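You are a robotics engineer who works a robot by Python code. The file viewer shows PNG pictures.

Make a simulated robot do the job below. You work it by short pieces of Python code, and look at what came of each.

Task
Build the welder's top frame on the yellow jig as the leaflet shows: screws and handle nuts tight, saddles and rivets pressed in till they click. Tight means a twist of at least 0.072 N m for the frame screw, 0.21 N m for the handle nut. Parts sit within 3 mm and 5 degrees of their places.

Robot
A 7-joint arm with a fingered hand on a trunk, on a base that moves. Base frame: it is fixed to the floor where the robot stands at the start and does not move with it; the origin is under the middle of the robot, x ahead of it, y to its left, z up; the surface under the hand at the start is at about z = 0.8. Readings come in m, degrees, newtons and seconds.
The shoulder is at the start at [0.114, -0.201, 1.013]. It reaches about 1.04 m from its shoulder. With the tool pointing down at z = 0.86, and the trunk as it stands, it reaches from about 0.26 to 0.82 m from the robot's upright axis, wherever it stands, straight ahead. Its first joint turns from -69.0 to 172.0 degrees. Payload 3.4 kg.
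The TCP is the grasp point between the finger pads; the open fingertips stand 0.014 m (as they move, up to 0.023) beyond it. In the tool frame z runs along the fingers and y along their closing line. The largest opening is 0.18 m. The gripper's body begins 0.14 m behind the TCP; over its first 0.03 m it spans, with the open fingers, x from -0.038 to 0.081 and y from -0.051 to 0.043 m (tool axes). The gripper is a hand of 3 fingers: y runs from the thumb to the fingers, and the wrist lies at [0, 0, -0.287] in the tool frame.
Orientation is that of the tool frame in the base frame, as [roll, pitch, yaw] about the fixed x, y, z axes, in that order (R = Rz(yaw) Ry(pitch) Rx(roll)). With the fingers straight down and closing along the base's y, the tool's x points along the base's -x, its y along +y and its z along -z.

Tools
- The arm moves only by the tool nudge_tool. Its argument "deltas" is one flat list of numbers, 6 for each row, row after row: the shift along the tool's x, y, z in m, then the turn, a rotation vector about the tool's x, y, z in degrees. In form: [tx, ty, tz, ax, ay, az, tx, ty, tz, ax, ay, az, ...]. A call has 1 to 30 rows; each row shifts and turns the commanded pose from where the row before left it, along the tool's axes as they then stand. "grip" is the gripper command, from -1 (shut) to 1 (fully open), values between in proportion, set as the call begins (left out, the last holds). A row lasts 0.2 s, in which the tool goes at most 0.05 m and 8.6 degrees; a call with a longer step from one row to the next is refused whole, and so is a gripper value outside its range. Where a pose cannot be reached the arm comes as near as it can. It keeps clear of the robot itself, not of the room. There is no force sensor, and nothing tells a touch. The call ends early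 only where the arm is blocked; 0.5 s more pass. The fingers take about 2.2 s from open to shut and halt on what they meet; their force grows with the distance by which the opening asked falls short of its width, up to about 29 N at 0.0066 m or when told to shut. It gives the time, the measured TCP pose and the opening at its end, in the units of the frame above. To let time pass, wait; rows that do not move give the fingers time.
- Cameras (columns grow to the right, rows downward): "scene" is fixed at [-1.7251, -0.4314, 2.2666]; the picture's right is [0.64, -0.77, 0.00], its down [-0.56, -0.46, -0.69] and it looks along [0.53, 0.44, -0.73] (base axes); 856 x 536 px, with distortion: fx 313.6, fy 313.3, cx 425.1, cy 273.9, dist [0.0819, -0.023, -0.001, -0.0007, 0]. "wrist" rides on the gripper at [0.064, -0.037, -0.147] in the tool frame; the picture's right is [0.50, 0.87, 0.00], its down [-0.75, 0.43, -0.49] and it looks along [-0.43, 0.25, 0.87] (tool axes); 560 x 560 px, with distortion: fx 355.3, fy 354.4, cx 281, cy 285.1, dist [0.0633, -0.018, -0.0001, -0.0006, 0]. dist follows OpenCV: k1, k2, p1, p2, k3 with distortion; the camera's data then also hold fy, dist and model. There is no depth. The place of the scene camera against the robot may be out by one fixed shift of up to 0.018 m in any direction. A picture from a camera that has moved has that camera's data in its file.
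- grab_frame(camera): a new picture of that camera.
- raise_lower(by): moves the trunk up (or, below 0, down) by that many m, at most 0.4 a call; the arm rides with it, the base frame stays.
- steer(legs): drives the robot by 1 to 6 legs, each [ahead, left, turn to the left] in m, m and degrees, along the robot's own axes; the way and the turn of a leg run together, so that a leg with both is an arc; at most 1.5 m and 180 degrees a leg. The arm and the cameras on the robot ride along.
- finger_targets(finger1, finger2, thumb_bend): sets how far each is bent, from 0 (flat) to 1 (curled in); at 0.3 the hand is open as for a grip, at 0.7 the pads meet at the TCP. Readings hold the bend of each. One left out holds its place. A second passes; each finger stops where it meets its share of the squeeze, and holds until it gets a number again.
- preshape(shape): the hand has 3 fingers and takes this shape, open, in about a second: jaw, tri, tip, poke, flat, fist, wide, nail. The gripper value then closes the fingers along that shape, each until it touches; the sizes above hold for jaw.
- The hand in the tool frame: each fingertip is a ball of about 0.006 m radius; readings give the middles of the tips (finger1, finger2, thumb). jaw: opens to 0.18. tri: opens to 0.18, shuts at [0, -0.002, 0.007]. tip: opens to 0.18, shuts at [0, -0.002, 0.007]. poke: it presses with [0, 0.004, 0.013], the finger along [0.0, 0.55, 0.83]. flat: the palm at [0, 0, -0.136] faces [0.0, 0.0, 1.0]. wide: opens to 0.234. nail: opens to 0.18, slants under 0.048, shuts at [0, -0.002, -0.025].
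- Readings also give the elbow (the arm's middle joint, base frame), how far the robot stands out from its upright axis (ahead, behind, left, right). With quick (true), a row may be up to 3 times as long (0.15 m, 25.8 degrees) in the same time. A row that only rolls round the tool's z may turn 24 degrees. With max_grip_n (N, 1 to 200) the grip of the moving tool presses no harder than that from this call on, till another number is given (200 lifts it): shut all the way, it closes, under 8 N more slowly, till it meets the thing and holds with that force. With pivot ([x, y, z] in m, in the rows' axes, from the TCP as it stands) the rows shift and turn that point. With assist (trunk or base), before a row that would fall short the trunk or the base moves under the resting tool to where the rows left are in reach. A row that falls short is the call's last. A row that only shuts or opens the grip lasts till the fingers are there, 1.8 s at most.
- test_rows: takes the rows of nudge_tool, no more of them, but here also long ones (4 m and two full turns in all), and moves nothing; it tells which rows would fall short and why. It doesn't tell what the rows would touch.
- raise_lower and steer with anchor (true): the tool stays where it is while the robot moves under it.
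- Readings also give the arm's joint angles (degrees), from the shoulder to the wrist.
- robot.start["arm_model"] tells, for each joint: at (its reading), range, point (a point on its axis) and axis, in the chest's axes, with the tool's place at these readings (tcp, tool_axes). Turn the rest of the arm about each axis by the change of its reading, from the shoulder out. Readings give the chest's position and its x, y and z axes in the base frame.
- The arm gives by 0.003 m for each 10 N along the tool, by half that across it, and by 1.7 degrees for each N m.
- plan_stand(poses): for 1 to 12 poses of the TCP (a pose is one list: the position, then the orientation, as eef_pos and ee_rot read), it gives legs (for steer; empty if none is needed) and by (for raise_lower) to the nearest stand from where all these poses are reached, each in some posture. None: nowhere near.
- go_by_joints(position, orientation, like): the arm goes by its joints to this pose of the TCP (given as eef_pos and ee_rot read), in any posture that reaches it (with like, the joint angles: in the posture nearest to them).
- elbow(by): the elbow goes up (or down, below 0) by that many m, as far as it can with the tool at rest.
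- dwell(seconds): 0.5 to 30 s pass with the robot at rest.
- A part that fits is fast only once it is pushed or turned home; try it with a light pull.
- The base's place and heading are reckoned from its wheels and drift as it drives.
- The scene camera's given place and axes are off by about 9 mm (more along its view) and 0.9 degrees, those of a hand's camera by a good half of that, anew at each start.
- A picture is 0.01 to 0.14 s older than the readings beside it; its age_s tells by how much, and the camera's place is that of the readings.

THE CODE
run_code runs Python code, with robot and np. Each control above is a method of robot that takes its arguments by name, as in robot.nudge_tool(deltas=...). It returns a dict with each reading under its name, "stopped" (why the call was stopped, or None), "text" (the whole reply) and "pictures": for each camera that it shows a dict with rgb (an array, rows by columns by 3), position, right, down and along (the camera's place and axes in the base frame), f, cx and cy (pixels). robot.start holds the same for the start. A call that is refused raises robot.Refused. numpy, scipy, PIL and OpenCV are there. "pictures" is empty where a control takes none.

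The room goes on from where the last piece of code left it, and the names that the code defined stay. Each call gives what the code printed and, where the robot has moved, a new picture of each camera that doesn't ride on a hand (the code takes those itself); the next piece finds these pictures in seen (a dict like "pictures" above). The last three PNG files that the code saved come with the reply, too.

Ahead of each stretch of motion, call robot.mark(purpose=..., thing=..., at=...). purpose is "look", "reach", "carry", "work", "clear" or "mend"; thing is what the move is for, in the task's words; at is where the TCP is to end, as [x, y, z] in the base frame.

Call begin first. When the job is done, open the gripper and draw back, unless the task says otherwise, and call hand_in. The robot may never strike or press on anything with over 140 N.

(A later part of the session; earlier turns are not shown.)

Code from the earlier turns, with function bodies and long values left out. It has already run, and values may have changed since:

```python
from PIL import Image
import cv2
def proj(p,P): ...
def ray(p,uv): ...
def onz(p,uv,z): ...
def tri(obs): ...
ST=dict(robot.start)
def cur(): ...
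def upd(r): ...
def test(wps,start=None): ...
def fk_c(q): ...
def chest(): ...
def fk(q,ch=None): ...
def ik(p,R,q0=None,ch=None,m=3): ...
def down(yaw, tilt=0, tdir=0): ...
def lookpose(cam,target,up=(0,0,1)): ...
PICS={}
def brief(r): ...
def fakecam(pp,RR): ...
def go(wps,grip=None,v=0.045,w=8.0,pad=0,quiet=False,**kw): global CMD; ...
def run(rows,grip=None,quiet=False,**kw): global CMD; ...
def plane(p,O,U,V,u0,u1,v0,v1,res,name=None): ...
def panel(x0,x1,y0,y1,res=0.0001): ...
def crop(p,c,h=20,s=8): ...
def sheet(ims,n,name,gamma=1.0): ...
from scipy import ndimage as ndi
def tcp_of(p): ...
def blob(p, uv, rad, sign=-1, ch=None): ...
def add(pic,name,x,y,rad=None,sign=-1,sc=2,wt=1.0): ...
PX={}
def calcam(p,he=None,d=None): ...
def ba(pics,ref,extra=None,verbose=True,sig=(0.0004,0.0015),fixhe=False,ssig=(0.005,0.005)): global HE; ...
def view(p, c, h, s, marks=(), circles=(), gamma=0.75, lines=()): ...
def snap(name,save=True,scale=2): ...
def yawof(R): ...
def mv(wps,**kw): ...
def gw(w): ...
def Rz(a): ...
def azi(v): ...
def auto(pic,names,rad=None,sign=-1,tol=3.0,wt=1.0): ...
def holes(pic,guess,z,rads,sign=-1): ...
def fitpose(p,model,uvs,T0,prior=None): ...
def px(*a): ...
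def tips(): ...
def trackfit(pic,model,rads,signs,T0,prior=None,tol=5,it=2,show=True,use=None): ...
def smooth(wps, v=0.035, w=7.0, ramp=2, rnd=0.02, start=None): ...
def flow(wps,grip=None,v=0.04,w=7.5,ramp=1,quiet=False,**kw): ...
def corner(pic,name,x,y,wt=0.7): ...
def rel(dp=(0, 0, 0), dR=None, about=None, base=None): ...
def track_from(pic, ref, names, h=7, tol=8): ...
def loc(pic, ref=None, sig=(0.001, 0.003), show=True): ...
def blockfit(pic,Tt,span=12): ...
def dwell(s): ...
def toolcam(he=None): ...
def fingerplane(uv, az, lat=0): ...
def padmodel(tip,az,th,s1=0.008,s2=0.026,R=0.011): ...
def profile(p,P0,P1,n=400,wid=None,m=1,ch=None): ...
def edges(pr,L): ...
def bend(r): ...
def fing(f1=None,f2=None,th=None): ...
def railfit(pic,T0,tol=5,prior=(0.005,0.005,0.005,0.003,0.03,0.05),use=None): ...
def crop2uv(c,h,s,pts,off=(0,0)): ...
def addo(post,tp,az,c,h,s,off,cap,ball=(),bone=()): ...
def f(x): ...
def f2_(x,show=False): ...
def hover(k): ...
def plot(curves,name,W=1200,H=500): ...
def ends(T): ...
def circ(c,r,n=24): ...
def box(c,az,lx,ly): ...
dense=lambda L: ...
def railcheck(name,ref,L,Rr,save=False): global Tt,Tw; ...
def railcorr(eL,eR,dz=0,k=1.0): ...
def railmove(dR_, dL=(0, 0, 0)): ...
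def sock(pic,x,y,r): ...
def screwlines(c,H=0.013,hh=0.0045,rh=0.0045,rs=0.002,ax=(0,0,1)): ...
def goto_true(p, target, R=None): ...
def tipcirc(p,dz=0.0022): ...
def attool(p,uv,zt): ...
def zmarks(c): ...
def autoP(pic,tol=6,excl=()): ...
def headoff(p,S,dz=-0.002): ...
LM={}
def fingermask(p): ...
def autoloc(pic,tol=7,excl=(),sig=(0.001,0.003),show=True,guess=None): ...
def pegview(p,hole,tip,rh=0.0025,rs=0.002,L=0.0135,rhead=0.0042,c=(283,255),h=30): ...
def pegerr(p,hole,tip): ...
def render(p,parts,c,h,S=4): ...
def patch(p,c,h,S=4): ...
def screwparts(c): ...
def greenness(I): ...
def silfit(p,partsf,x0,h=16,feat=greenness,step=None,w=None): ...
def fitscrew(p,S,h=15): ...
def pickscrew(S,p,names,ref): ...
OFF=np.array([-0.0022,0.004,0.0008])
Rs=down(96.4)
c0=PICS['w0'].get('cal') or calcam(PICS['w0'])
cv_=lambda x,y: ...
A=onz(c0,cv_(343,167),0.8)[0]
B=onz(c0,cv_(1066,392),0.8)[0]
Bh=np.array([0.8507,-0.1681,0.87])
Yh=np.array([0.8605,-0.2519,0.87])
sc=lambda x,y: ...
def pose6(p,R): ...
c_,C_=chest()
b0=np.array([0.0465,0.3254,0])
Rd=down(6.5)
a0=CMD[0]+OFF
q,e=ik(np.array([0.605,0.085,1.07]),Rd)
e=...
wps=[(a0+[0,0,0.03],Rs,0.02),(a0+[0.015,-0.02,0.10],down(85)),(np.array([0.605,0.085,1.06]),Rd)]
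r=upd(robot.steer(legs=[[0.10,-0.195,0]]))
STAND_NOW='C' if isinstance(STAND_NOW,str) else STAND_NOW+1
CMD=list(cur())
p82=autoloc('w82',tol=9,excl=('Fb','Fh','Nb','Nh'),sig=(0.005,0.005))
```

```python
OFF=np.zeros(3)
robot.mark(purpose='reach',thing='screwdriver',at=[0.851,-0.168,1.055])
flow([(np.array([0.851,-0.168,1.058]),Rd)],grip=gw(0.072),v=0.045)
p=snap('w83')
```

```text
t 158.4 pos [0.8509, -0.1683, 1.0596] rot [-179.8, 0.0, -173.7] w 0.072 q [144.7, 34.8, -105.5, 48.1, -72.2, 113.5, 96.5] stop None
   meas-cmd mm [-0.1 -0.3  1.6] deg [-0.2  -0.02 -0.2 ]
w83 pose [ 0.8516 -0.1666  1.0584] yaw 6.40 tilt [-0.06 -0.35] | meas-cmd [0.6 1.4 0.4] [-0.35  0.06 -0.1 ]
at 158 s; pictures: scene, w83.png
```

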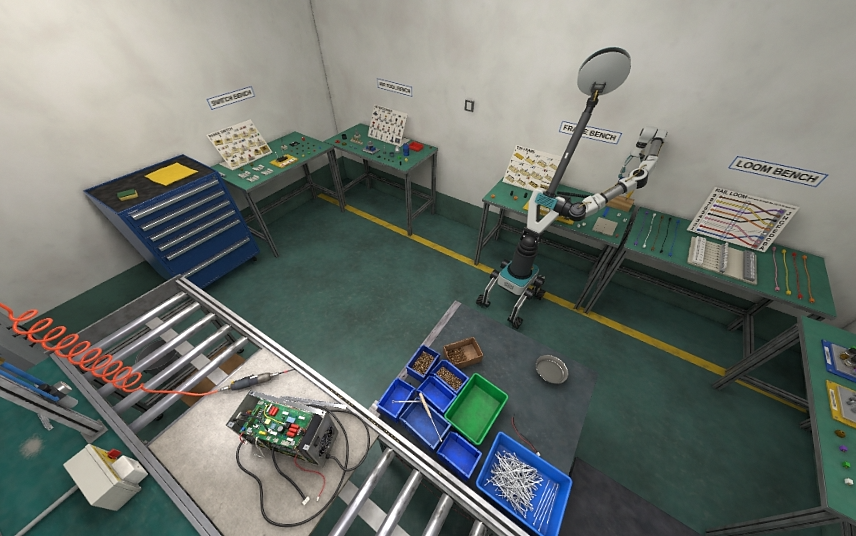

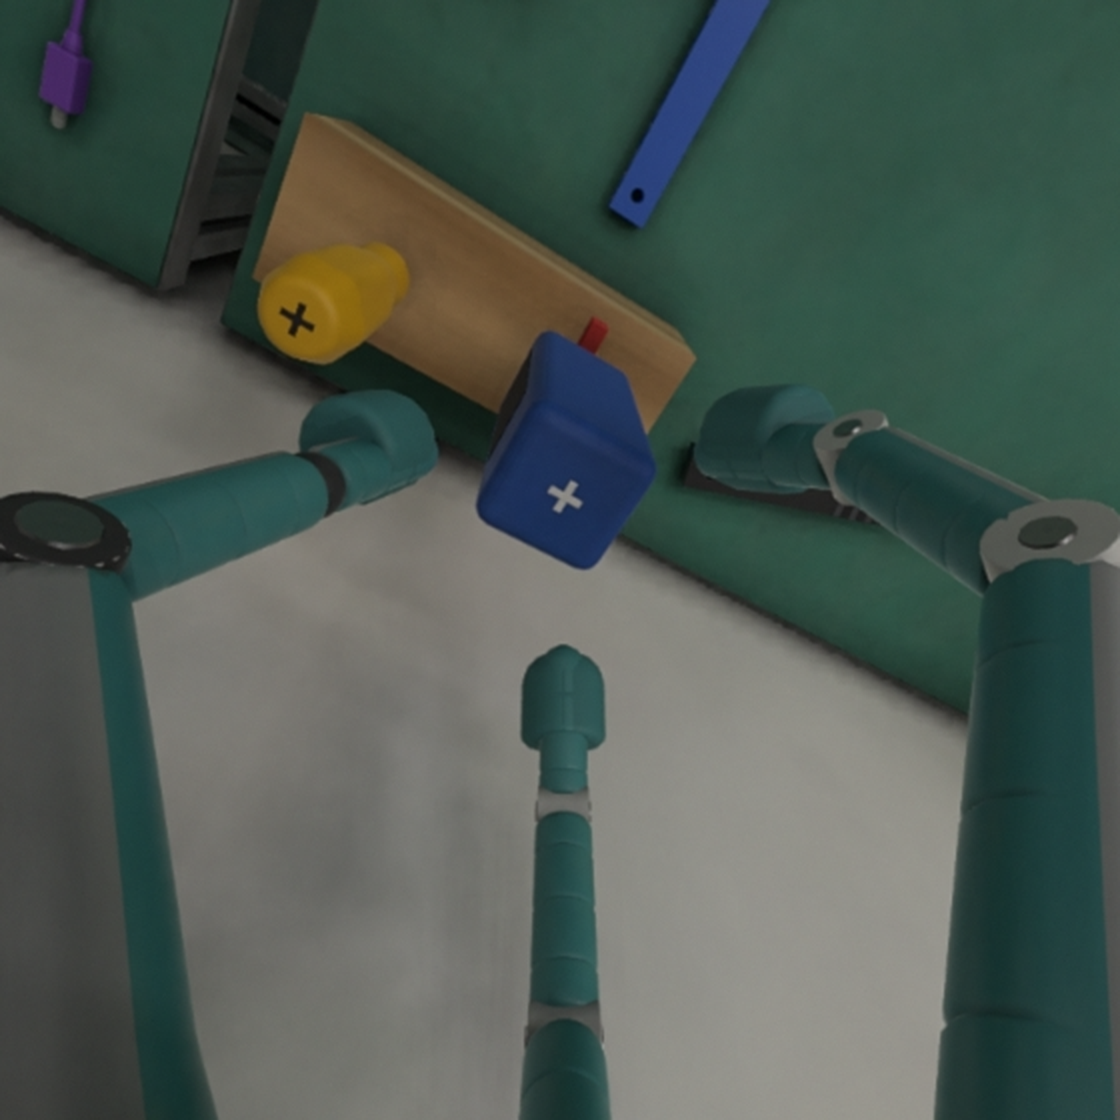

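```python
p83=p
for nm,u82,u83 in (('K1',(43,327),(307,114)),('K2',(18,456),(255,277)),('br2',(390,367),(637,195)),('plus',(171,721.5),(565,496))):
    print(nm,tri([(p82,px(*u82)),(p83,px(*u83))]))
view(p83,(283,225),65,8,gamma=0.55).save('a.png')
```

```text
K1 (array([ 0.835 , -0.3085,  0.8649]), [array([[1.4, 1.2]]), array([[-1.2, -1.7]])])
K2 (array([ 0.9035, -0.2989,  0.8675]), [array([[0.6, 0.5]]), array([[-0.6, -0.7]])])
br2 (array([ 0.7755, -0.1783,  0.8064]), [array([[0.3, 0.4]]), array([[-0.3, -0.6]])])
plus (array([ 0.8514, -0.1673,  1.0236]), [array([[0.8, 1.3]]), array([[-0.9, -1.6]])])
at 158 s; pictures: a.png
```

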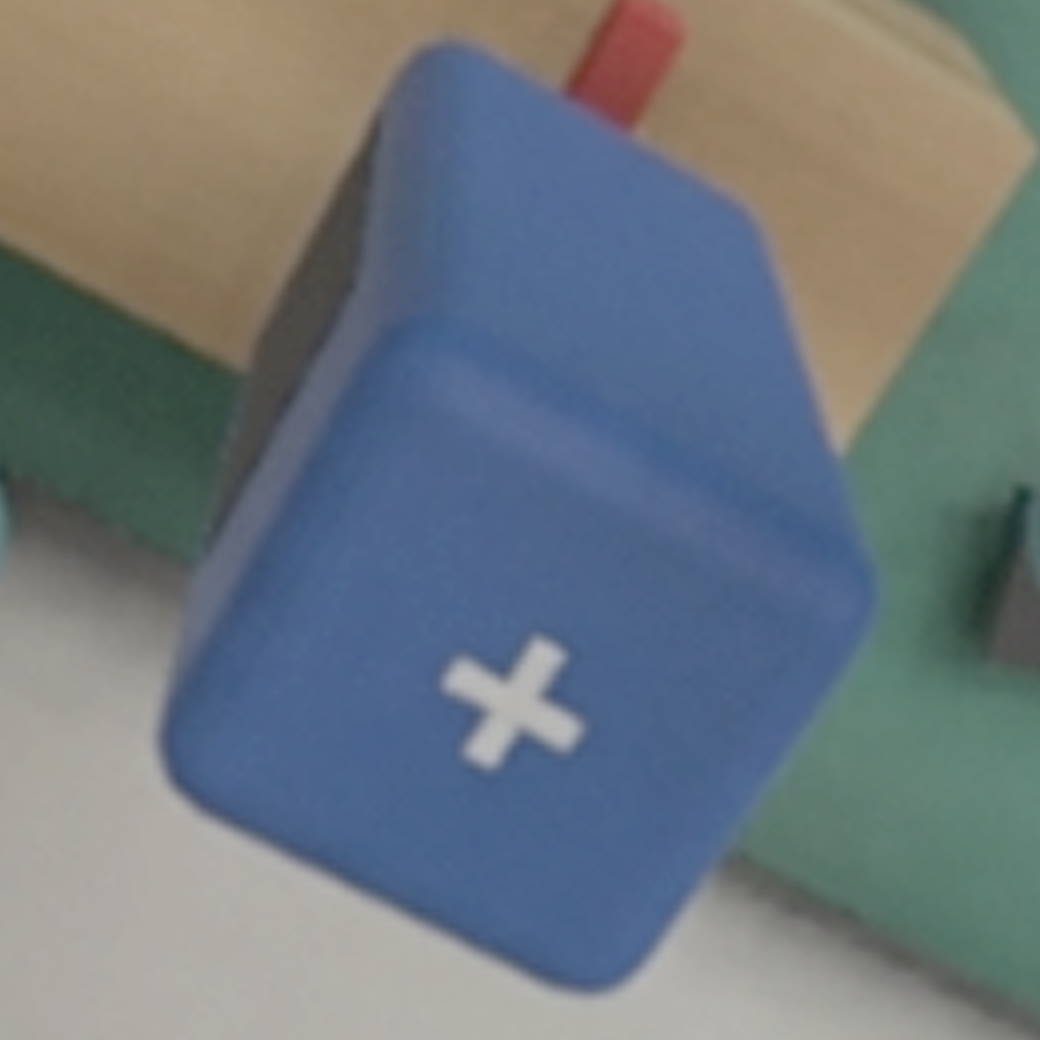

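```python
cv3=lambda x,y:np.array([283-65+x/8,225-65+y/8])
D0=onz(p83,cv3(513,703),1.0236)[0];print(D0)
for nm,uv,z in (('back1',(230,825),1.022),('back2',(520,975),1.022),('left1',(860,650),1.021),('left2',(660,950),1.021),('red1',(680,40),0.90),('red2',(620,5),0.90),('botF1',(520,68),0.912),('botF2',(720,185),0.912)):
    X=onz(p83,cv3(*uv),z)[0];print(nm,np.round((X-D0)@Rz(6.5)*1000,1))
def dbox(D,az,lx,ly,z0,z1):
    a=box([D[0],D[1],z1],az,lx,ly);b=box([D[0],D[1],z0],az,lx,ly);return [a,b]+[np.array([a[i],b[i]]) for i in range(4)]
L=dbox(D0,6.5,0.020,0.0175,0.908,1.0236)
sheet([view(p83,(283,225),65,5,gamma=0.55,lines=L),view(p82,(110,330),65,5,gamma=0.55,lines=L),view(c0,(115,420),65,5,gamma=0.55,lines=L)],2,'a.png')
```

```text
[ 0.8519 -0.1663  1.0236]
back1 [ 19.5 -12.8  -1.6]
back2 [19.7 12.1 -1.6]
left1 [-15.   20.   -2.6]
left2 [13.  20.5 -2.6]
red1 [ -27.8    4.4 -123.6]
red2 [ -27.6   -2.9 -123.6]
botF1 [ -19.   -10.  -111.6]
botF2 [ -19.3   13.8 -111.6]
at 158 s; pictures: a.png
```

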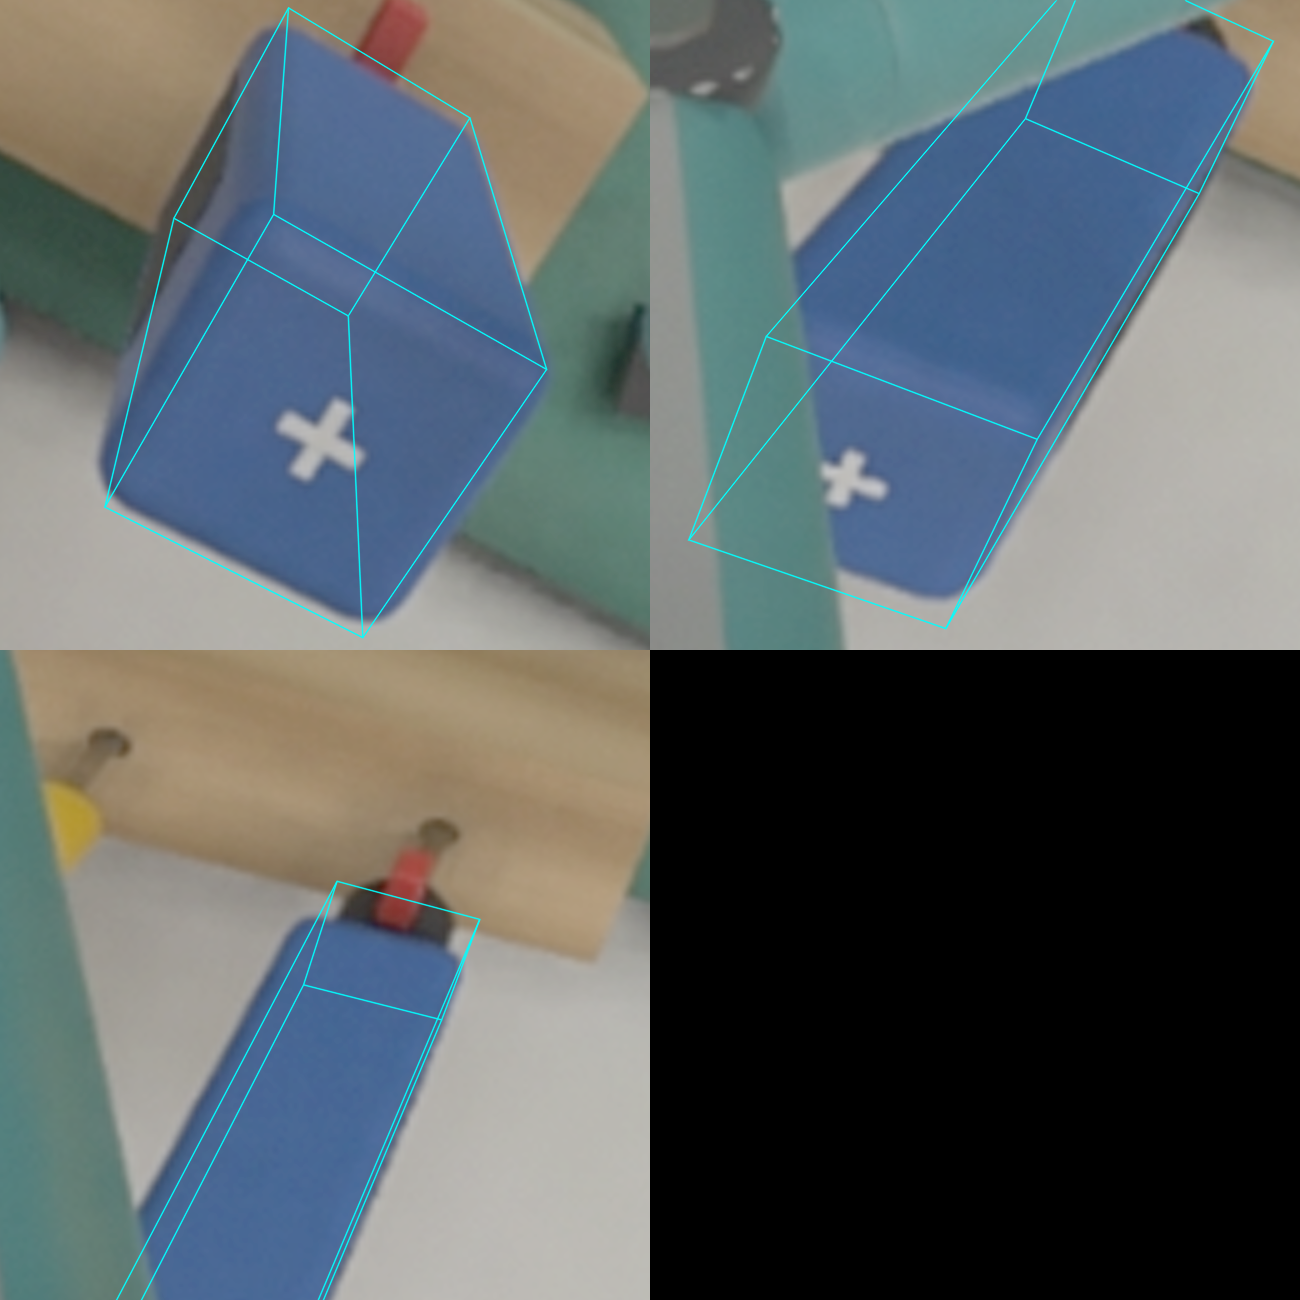

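```python
a,R=p83['pose']
def onplane_tool(p,uv,n,d0):
    a,R=p['pose'];d=R.T@ray(p,uv)[0];o=R.T@(p['position']-a);n=np.array(n,float);return o+d*(d0-o@n)/(d@n)
for nm,uv in (('knuckle',(60,525)),('dip',(322,480)),('prox low',(100,1100))):
    print(nm,np.round(onplane_tool(p83,px(*uv),(1,0,0),0.008)*1000,1))
Yt=onz(p83,px(297,319),0.997)[0];print(Yt)
for z in (0.99,0.995,1.0,1.005): print(z,onz(p83,px(297,319),z)[0])
print(onz(p83,px(258,300),0.992)[0],onz(p83,px(345,330),0.992)[0])
print(np.round(R.T@(np.r_[D0[:2],1.0236]-a)*1000,1),ST['fingertips'])
```

```text
knuckle [  8.  -73.3 -75.5]
dip [  8.  -53.4 -37. ]
prox low [   8.   -40.6 -127.3]
[ 0.8629 -0.253   0.997 ]
0.99 [ 0.8654 -0.2542  0.99  ]
0.995 [ 0.8636 -0.2533  0.995 ]
1.0 [ 0.8618 -0.2524  1.    ]
1.005 [ 0.8601 -0.2515  1.005 ]
[ 0.8666 -0.2649  0.992 ] [ 0.859  -0.2414  0.992 ]
[-0.5  0.5 34.8] [[0.0378, 0.0212, 0.0067], [-0.037, 0.0213, 0.007], [-0.0004, -0.0424, 0.0068]]
at 158 s; pictures: none, as the robot has not moved
```

```python
u_=Rz(6.5)[:,0];v_=Rz(6.5)[:,1]
def wallimg(p,d,vs,zs):
    V,Z=np.meshgrid(vs,zs);P=np.r_[D0[:2],0]+d*u_+V[...,None]*v_+Z[...,None]*np.array([0,0,1.])
    uv=proj(p,P.reshape(-1,3)).reshape(*V.shape,2).astype(np.float32)
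    im=cv2.remap(p['rgb'].astype(np.float32),uv[...,0],uv[...,1],cv2.INTER_LINEAR,borderValue=0)
    g=im.mean(2);ok=(np.abs(im[...,0]-im[...,1])<10)&(g>95)
    ok=ndi.binary_erosion(ok,iterations=4)
    W=ok.astype(np.float32);bl=lambda s:ndi.gaussian_filter(g*W,s)/(ndi.gaussian_filter(W,s)+1e-6)
    return (bl(1.5)-bl(6))*W,ok,g
vs=np.arange(-0.1,0.35,0.002);zs=np.arange(1.1,0.83,-0.002)
for d in np.arange(0.07,0.16,0.005):
    a1,o1,_=wallimg(p82,d,vs,zs);a2,o2,_=wallimg(p83,d,vs,zs);m=ndi.binary_erosion(o1&o2,iterations=5)
    print(round(d,3),m.sum(),round(np.corrcoef(a1[m],a2[m])[0,1],3))
for uv in ((222,322),(700,580),(960,715)): print(np.round((onz(p83,px(*uv),0.8)[0]-D0)@Rz(6.5),4))
```

```text
0.07 5158 0.065
0.075 5624 0.038
0.08 6162 0.053
0.085 6670 0.229
0.09 6858 0.385
0.095 6917 0.441
0.1 6936 0.33
0.105 6942 0.156
0.11 6950 0.01
0.115 6825 -0.071
0.12 6662 -0.03
0.125 6461 0.018
0.13 6338 0.015
0.135 6129 0.034
0.14 5953 0.033
0.145 5822 0.031
0.15 5701 0.02
0.155 5587 -0.002
[ 0.0887 -0.1641 -0.2236]
[ 0.0906  0.1576 -0.2236]
[ 0.0894  0.3881 -0.2236]
at 158 s; pictures: none, as the robot has not moved
```

```python
Rg=down(96.5)
a,R=p83['pose'];off=a-CMD[0];print(off)
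OFF=np.array([0.0004,0.001,0.0006])
G=np.r_[D0[:2],0.941]-Rg@np.array([0.00055,0.0008,0])
wps=[(np.r_[G[:2],1.012],Rg),(G,Rg,0.022)]
test([(w[0]-OFF,w[1]) for w in wps])
robot.mark(purpose='reach',thing='power screwdriver',at=[float(x) for x in G])
flow(wps,grip=gw(0.066),v=0.03,w=8.4)
p=snap('w84');p84=p
```

```text
[0.0006 0.0014 0.0004]
every row is in reach
fingertips at the last pose, as now bent (base frame): [[0.836, -0.205, 0.934], [0.827, -0.132, 0.934], [0.894, -0.162, 0.934]]
t 162.0 pos [0.8508, -0.165, 0.942] rot [179.9, -0.2, -83.6] w 0.0668 q [136.1, 42.8, -102.9, 64.1, -75.2, 103.8, 14.2] stop None
   meas-cmd mm [-1.5  1.6  1.6] deg [-0.21  0.08 -0.1 ]
w84 pose [ 0.85   -0.165   0.9397] yaw 96.31 tilt [ 0.14 -0.23] | meas-cmd [-2.3  1.7 -0.7] [-0.23 -0.14 -0.19]
at 162 s; pictures: scene, w84.png
```

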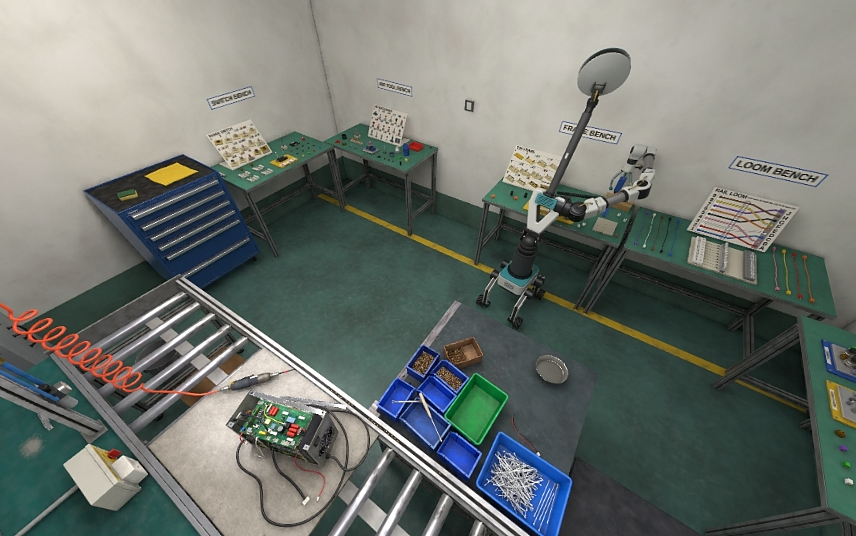

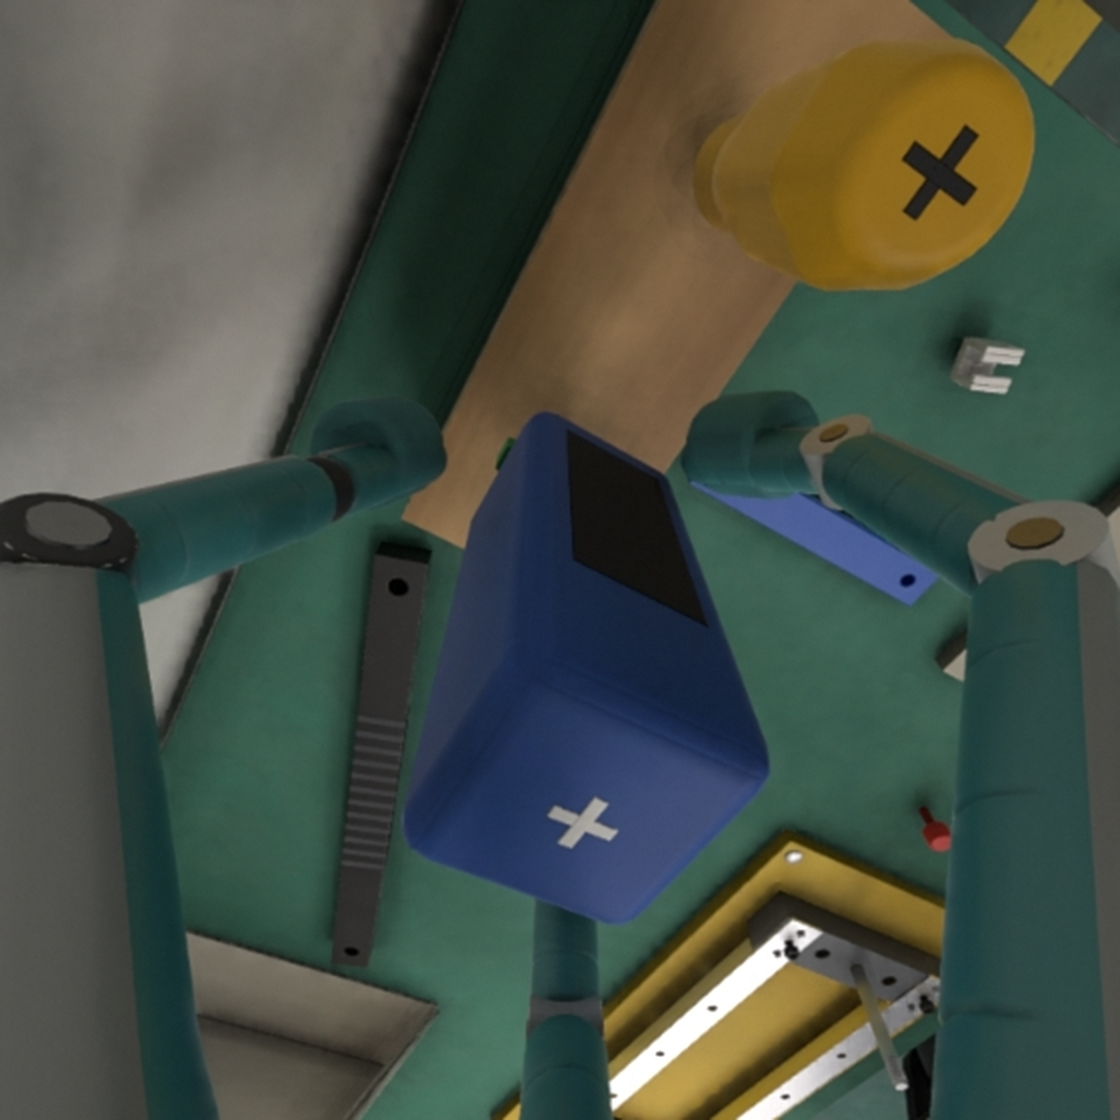

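```python
p84=autoloc('w84',tol=6,excl=('Fb','Fh','Nb','Nh'),sig=(0.002,0.003))
L=dbox(D0,6.5,0.020,0.020,0.914,1.0236)
a,R=p84['pose']
pl=attool(p84,px(583,822),(a[2]-1.0236));print('plus in tool',pl*1000, a+R@pl)
X,e=tri([(p83,px(565,496)),(p84,px(583,822))]);print(X,e)
for uv in ((505,437),(496,465)):
    print([np.round((onz(p84,px(*uv),z)[0]-D0)@Rz(6.5)*1000,1)[:2] for z in (0.895,0.90,0.905,0.91)])
sheet([view(p84,(290,335),135,2.3,gamma=0.55,lines=L,circles=tipcirc(p84)),view(p84,(256,228),22,14,gamma=0.5)],2,'a.png')
```

```text
loc w84 7 feat, med 0.15 corr [-0.71 -1.1   0.19  0.07  0.14 -0.11] true-cmd [-3.   0.6 -0.5] []
    ['Fe', 'Ff', 'Ne', 'Nf', 'RHF', 'RHN', 'C3']
plus in tool [  3.0297   0.5373 -83.7428] [ 0.8491 -0.1689  1.0236]
[ 0.8503 -0.1681  1.0249] [array([[-1.1, -2.8]]), array([[-5.3,  3.5]])]
[array([18.8, -2.8]), array([19.3, -4.5]), array([19.8, -6.2]), array([20.3, -7.9])]
[array([17.1,  6. ]), array([17.7,  4.1]), array([18.2,  2.2]), array([18.8,  0.3])]
at 162 s; pictures: a.png
```

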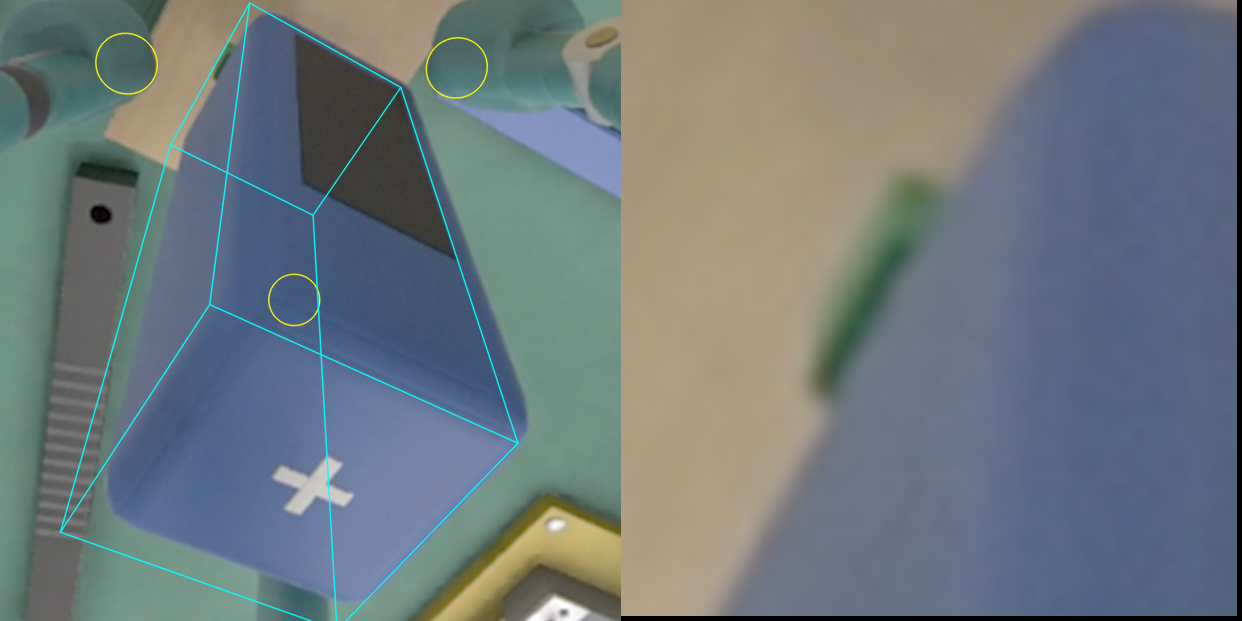

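```python
D1=(a+R@pl).copy();DG=dict(pose=p84['pose'],cmd=(CMD[0].copy(),CMD[1].copy()))
pp,RR=rel(R@np.array([0.0027,0,0]));flow([(pp,RR,0.003)],ramp=0)
run(np.zeros((1,6)),grip=gw(0.03),max_grip_n=10);tips()
p=snap('w85');p85=loc('w85','w84')
a,R=p85['pose'];print('plus',attool(p85,px(583,822),-0.0837))
```

```text
t 162.5 pos [0.8523, -0.1679, 0.941] rot [179.9, -0.1, -83.6] w 0.0668 q [136.1, 42.8, -102.9, 63.6, -75.3, 103.9, 13.7] stop None
   meas-cmd mm [-0.2  1.4  0.6] deg [-0.11  0.09 -0.1 ]
t 163.7 pos [0.8521, -0.169, 0.9405] rot [179.8, -0.1, -83.6] w 0.0456 q [136.1, 42.9, -102.9, 63.7, -75.3, 103.9, 13.7] stop None
   meas-cmd mm [-0.4  0.3  0.1] deg [-0.12  0.19 -0.1 ]
   tips [[24.8, 11.3, 6.1], [-25.2, 13.7, 6.0], [0.5, -26.0, 6.0]] bend [0.61, 0.6, 0.6] w 0.0456
w85 pose [ 0.8519 -0.1687  0.9409] yaw 96.38 tilt [ 0.1  -0.18] | meas-cmd [-0.6  0.6  0.5] [-0.18 -0.1  -0.12]
  loc w85 7 feat, med 0.11 corr [-0.6  -0.   -0.18 -0.04  0.05 -0.07] true-cmd [-1.2  0.6  0.4] []
plus [ 0.003   0.0006 -0.0837]
at 164 s; pictures: scene, w85.png
```

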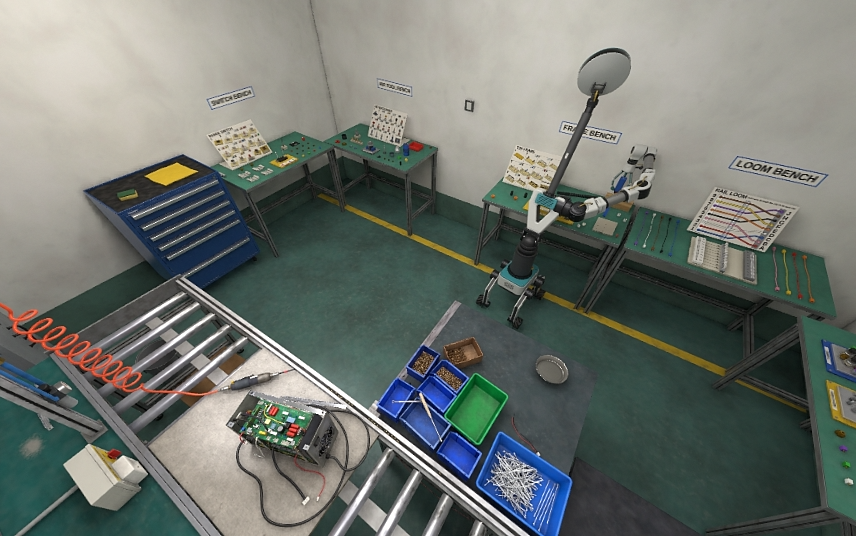

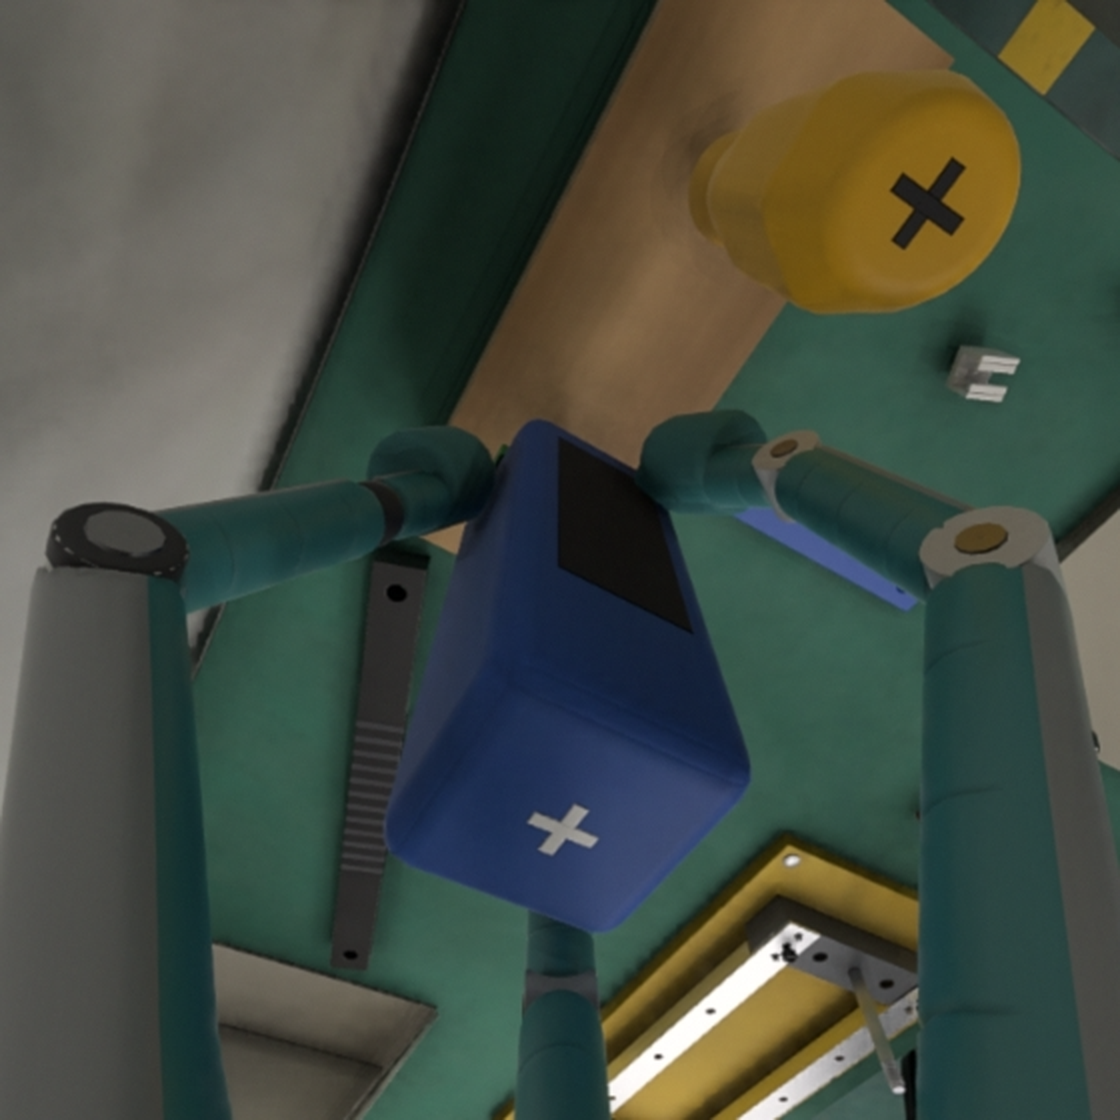

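```python
DG2=dict(pose=p85['pose'],cmd=(CMD[0].copy(),CMD[1].copy()))
def plus(p,uv0):
    g=p['rgb'].astype(float).min(2);x,y=int(round(uv0[0])),int(round(uv0[1]));h=26
    w=g[y-h:y+h+1,x-h:x+h+1];lo=np.percentile(w,50);hi=np.percentile(w,97);m=np.clip((w-lo)/(hi-lo),0,1);m[m<0.3]=0
    Y,X=np.mgrid[-h:h+1,-h:h+1];return np.array([x+(m*X).sum()/m.sum(),y+(m*Y).sum()/m.sum()]),m.sum()
print(plus(p85,px(563,829)[0]))
robot.mark(purpose='carry',thing='power screwdriver',at=[0.851,-0.169,1.03])
pp,RR=rel((0,0,0.025));flow([(pp,RR,0.009)],ramp=0);tips()
p=snap('w86',False);print(plus(p,px(563,829)[0]))
view(p,(280,300),170,3,gamma=0.6).save('a.png')
```

```text
(array([281.6593, 414.6392]), np.float64(359.049504950495))
t 164.8 pos [0.8538, -0.1676, 0.9653] rot [179.8, -0.1, -83.6] w 0.0457 q [137.7, 41.4, -102.3, 60.8, -75.1, 106.4, 12.7] stop None
   meas-cmd mm [ 1.3  1.7 -0.1] deg [-0.12  0.19 -0.1 ]
   tips [[23.8, 12.2, 6.8], [-25.7, 13.9, 6.9], [-0.1, -25.2, 5.6]] bend [0.61, 0.6, 0.6] w 0.0457
w86 pose [ 0.8535 -0.1675  0.9668] yaw 96.31 tilt [ 0.1  -0.13] | meas-cmd [0.9 1.8 1.4] [-0.13 -0.1  -0.19]
(array([282.6083, 416.1067]), np.float64(352.01960784313724))
at 165 s; pictures: scene, a.png
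```

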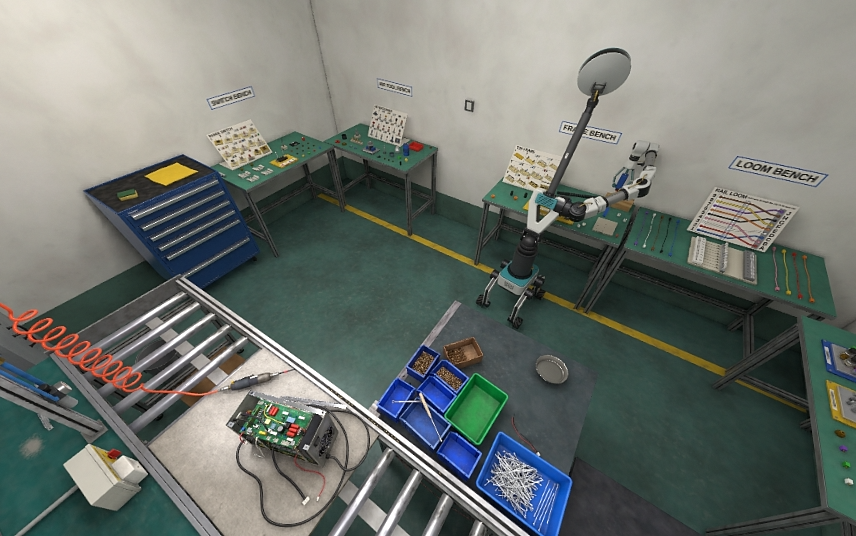

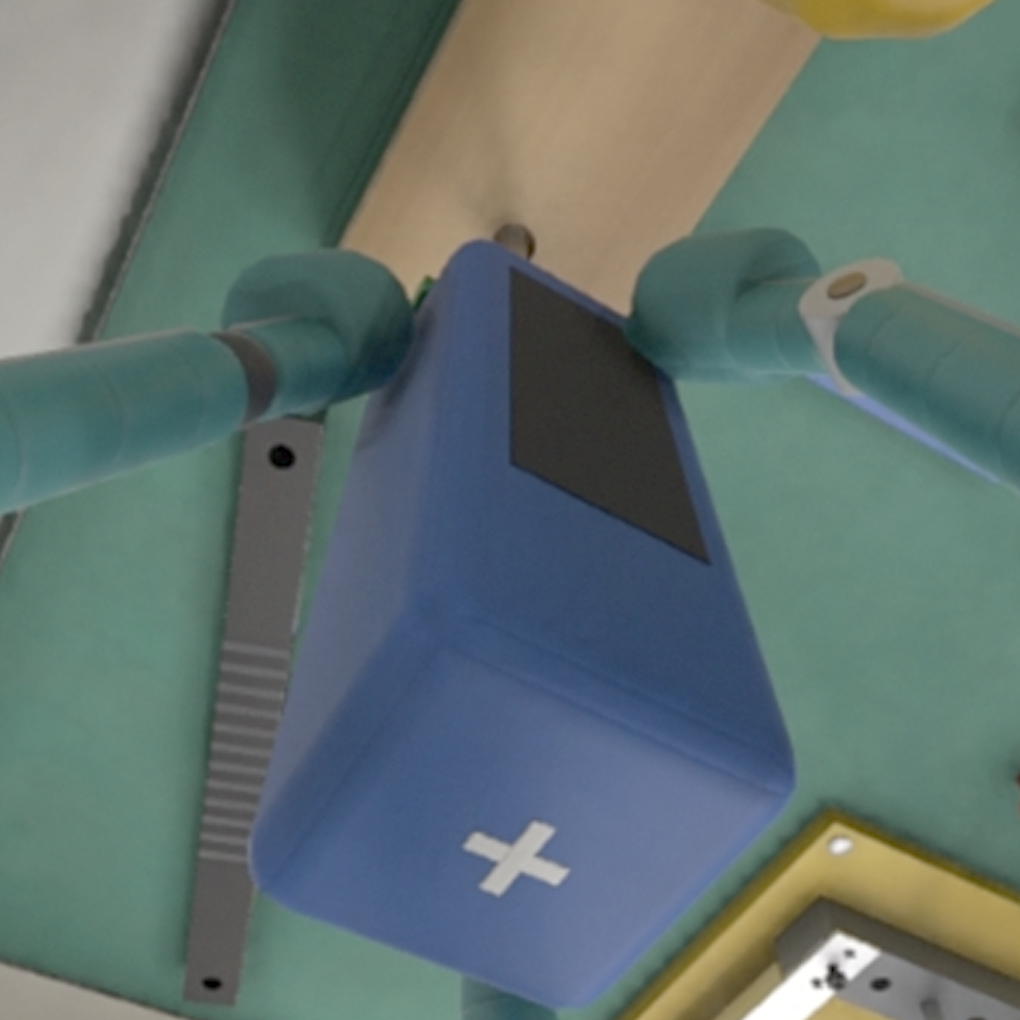

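```python
p86=loc('w86','w84')
pp,RR=rel((0,0,0.060));flow([(pp,RR,0.018)],ramp=0);tips()
p=snap('w87',False);print(plus(p,px(563,829)[0]));p87=autoloc('w87',tol=5,excl=('Fb','Fh','Nb','Nh'),sig=(0.002,0.003))
sheet([view(p,(280,280),280,1.15,gamma=0.6),view(p,(281,195),32,10,gamma=0.6)],2,'a.png')
```

```text
loc w86 7 feat, med 0.14 corr [-1.48 -0.64 -0.29 -0.07  0.09 -0.  ] true-cmd [-0.5  1.2  1.1] []
t 166.2 pos [0.8537, -0.1676, 1.0268] rot [179.8, -0.1, -83.6] w 0.0454 q [141.3, 37.3, -102.9, 52.7, -74.1, 111.3, 8.8] stop None
   meas-cmd mm [1.2 1.7 1.4] deg [-0.12  0.19 -0.1 ]
   tips [[23.8, 12.2, 6.8], [-25.7, 13.9, 6.9], [-0.1, -25.2, 5.6]] bend [0.61, 0.6, 0.6] w 0.0454
w87 pose [ 0.8519 -0.1691  1.025 ] yaw 96.34 tilt [ 0.03 -0.25] | meas-cmd [-0.7  0.3 -0.4] [-0.25 -0.03 -0.16]
(array([285.0323, 416.3788]), np.float64(346.6732673267327))
  loc w87 12 feat, med 0.20 corr [ 0.1   0.87 -0.08  0.09  0.08  0.03] true-cmd [-0.6  1.1 -0.5] []
    ['Fe', 'Ff', 'Nd', 'Ne', 'Nf', 'LHN', 'RHF', 'RHN', 'C2', 'C3', 'P5', 'sp1']
at 166 s; pictures: scene, a.png
```

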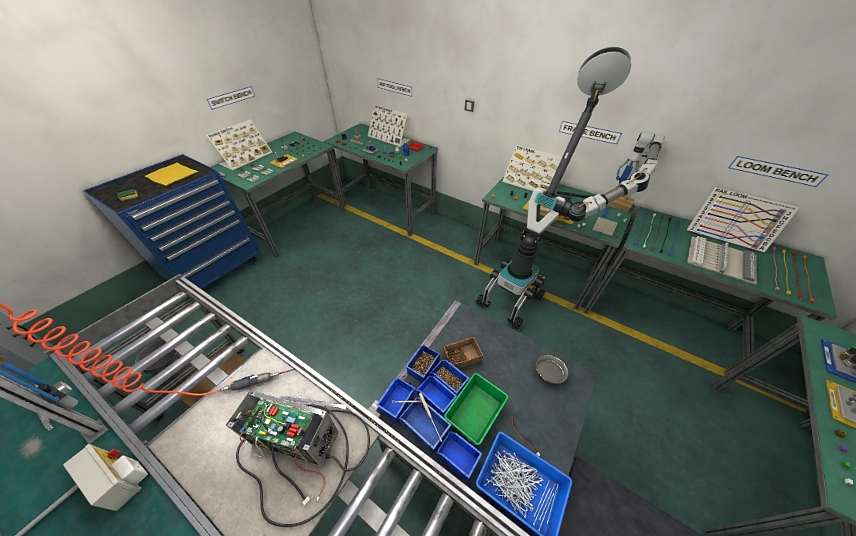

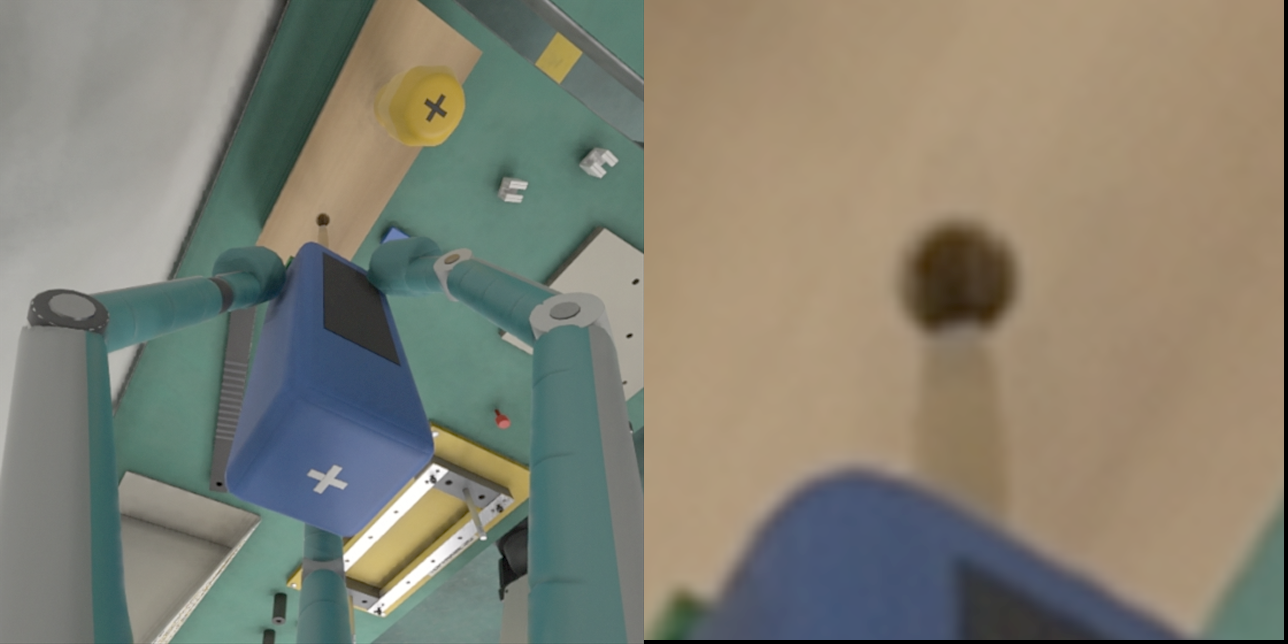

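```python
c_h,_r=blob(p87,np.array([280.4,190.6]),5.8,-1);print(c_h,_r)
RH=onz(p87,c_h,0.868)[0];print('rack hole',RH)
OFF=np.array([-0.001,0.001,0.0])
robot.mark(purpose='carry',thing='power screwdriver',at=[0.551,0.013,0.995])
a0=CMD[0]+OFF
flow([(a0+[-0.03,0.012,0.012],Rg),(np.array([0.655,-0.05,1.025]),Rg)],v=0.04);tips()
p=snap('w88',False);print(plus(p,px(570,832)[0]));p88=autoloc('w88',tol=5,excl=('Fb','Fh','Nb','Nh'),sig=(0.002,0.003))
sheet([view(p,(280,280),280,1.15,gamma=0.6),view(p,(281,200),20,16,gamma=0.6)],2,'a.png')
```

```text
[280.4422 191.0397] 5.628558928941764
rack hole [ 0.8518 -0.1678  0.868 ]
t 168.2 pos [0.656, -0.0494, 1.0263] rot [-180.0, -0.2, -83.7] w 0.0446 q [152.7, 46.8, -102.1, 97.7, -58.0, 106.1, 45.8] stop None
   meas-cmd mm [-0.   1.6  1.3] deg [-0.2  -0.02 -0.2 ]
   tips [[23.5, 14.6, 7.0], [-24.6, 14.3, 6.4], [0.2, -23.9, 6.4]] bend [0.6, 0.6, 0.61] w 0.0446
w88 pose [ 0.6555 -0.0505  1.0258] yaw 96.31 tilt [ 0.2  -0.16] | meas-cmd [-0.5  0.5  0.8] [-0.16 -0.2  -0.19]
(array([285.8962, 415.9064]), np.float64(340.46078431372547))
  loc w88 11 feat, med 0.23 corr [ 0.14  0.84 -0.42 -0.02  0.07  0.06] true-cmd [-0.4  1.3  0.4] []
    ['RHN', 'C1', 'P1', 'P4', 'P5', 'P7', 'P8', 'P10', 'sp1', 'sp2', 'nut1']
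at 168 s; pictures: scene, a.png
```

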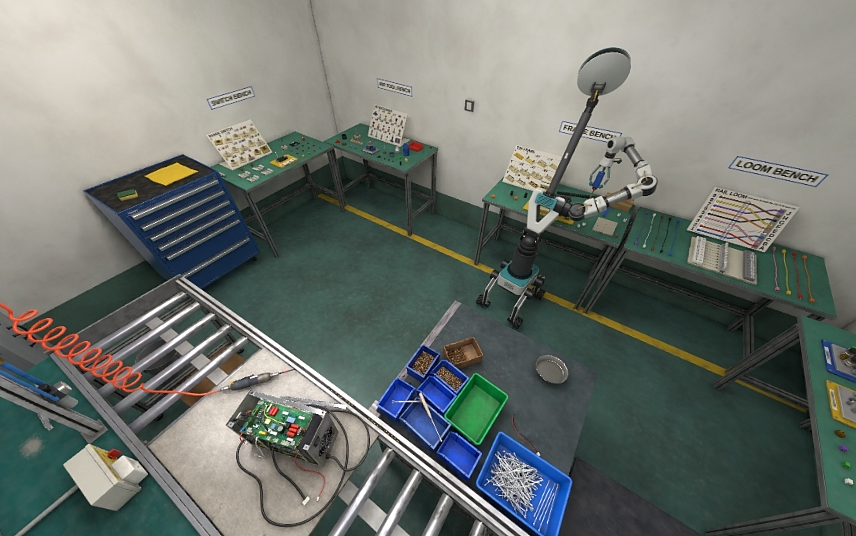

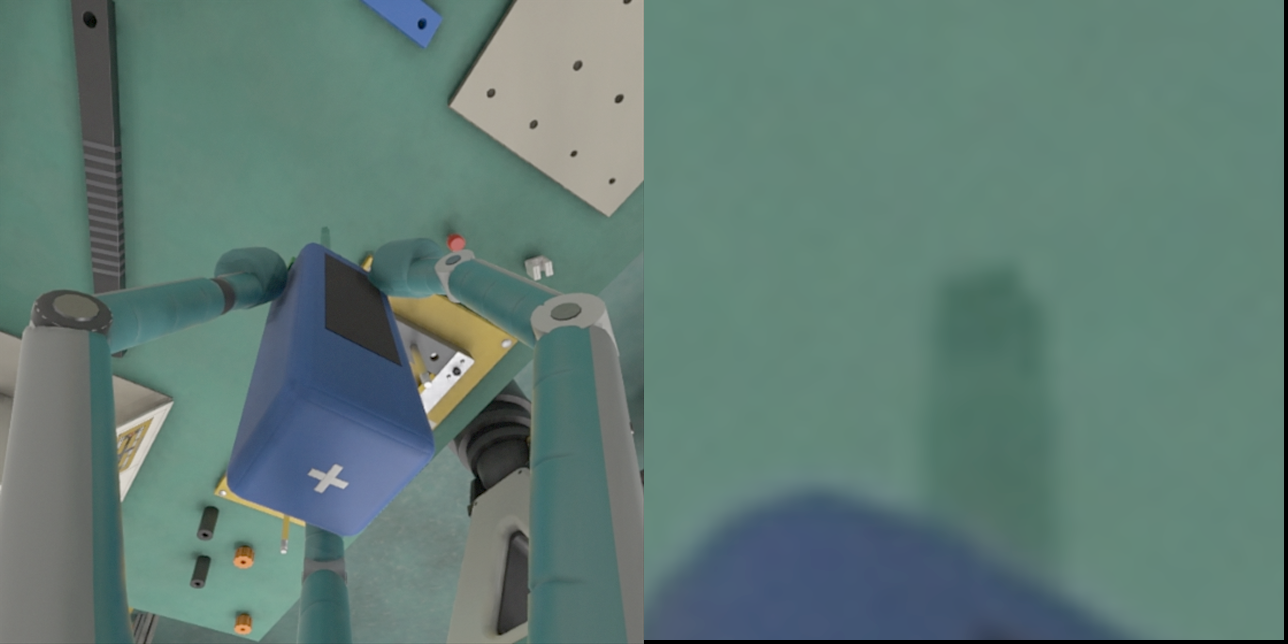

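```python
for n in ('w84','w86','w87','w88'): Image.fromarray(PICS[n]['rgb']).resize((1120,1120),Image.LANCZOS).save(n+'.png')
Image.open('w87.png').save('a.png');Image.open('w88.png').save('b.png')
```

```text
at 168 s; pictures: w88.png, a.png, b.png
```

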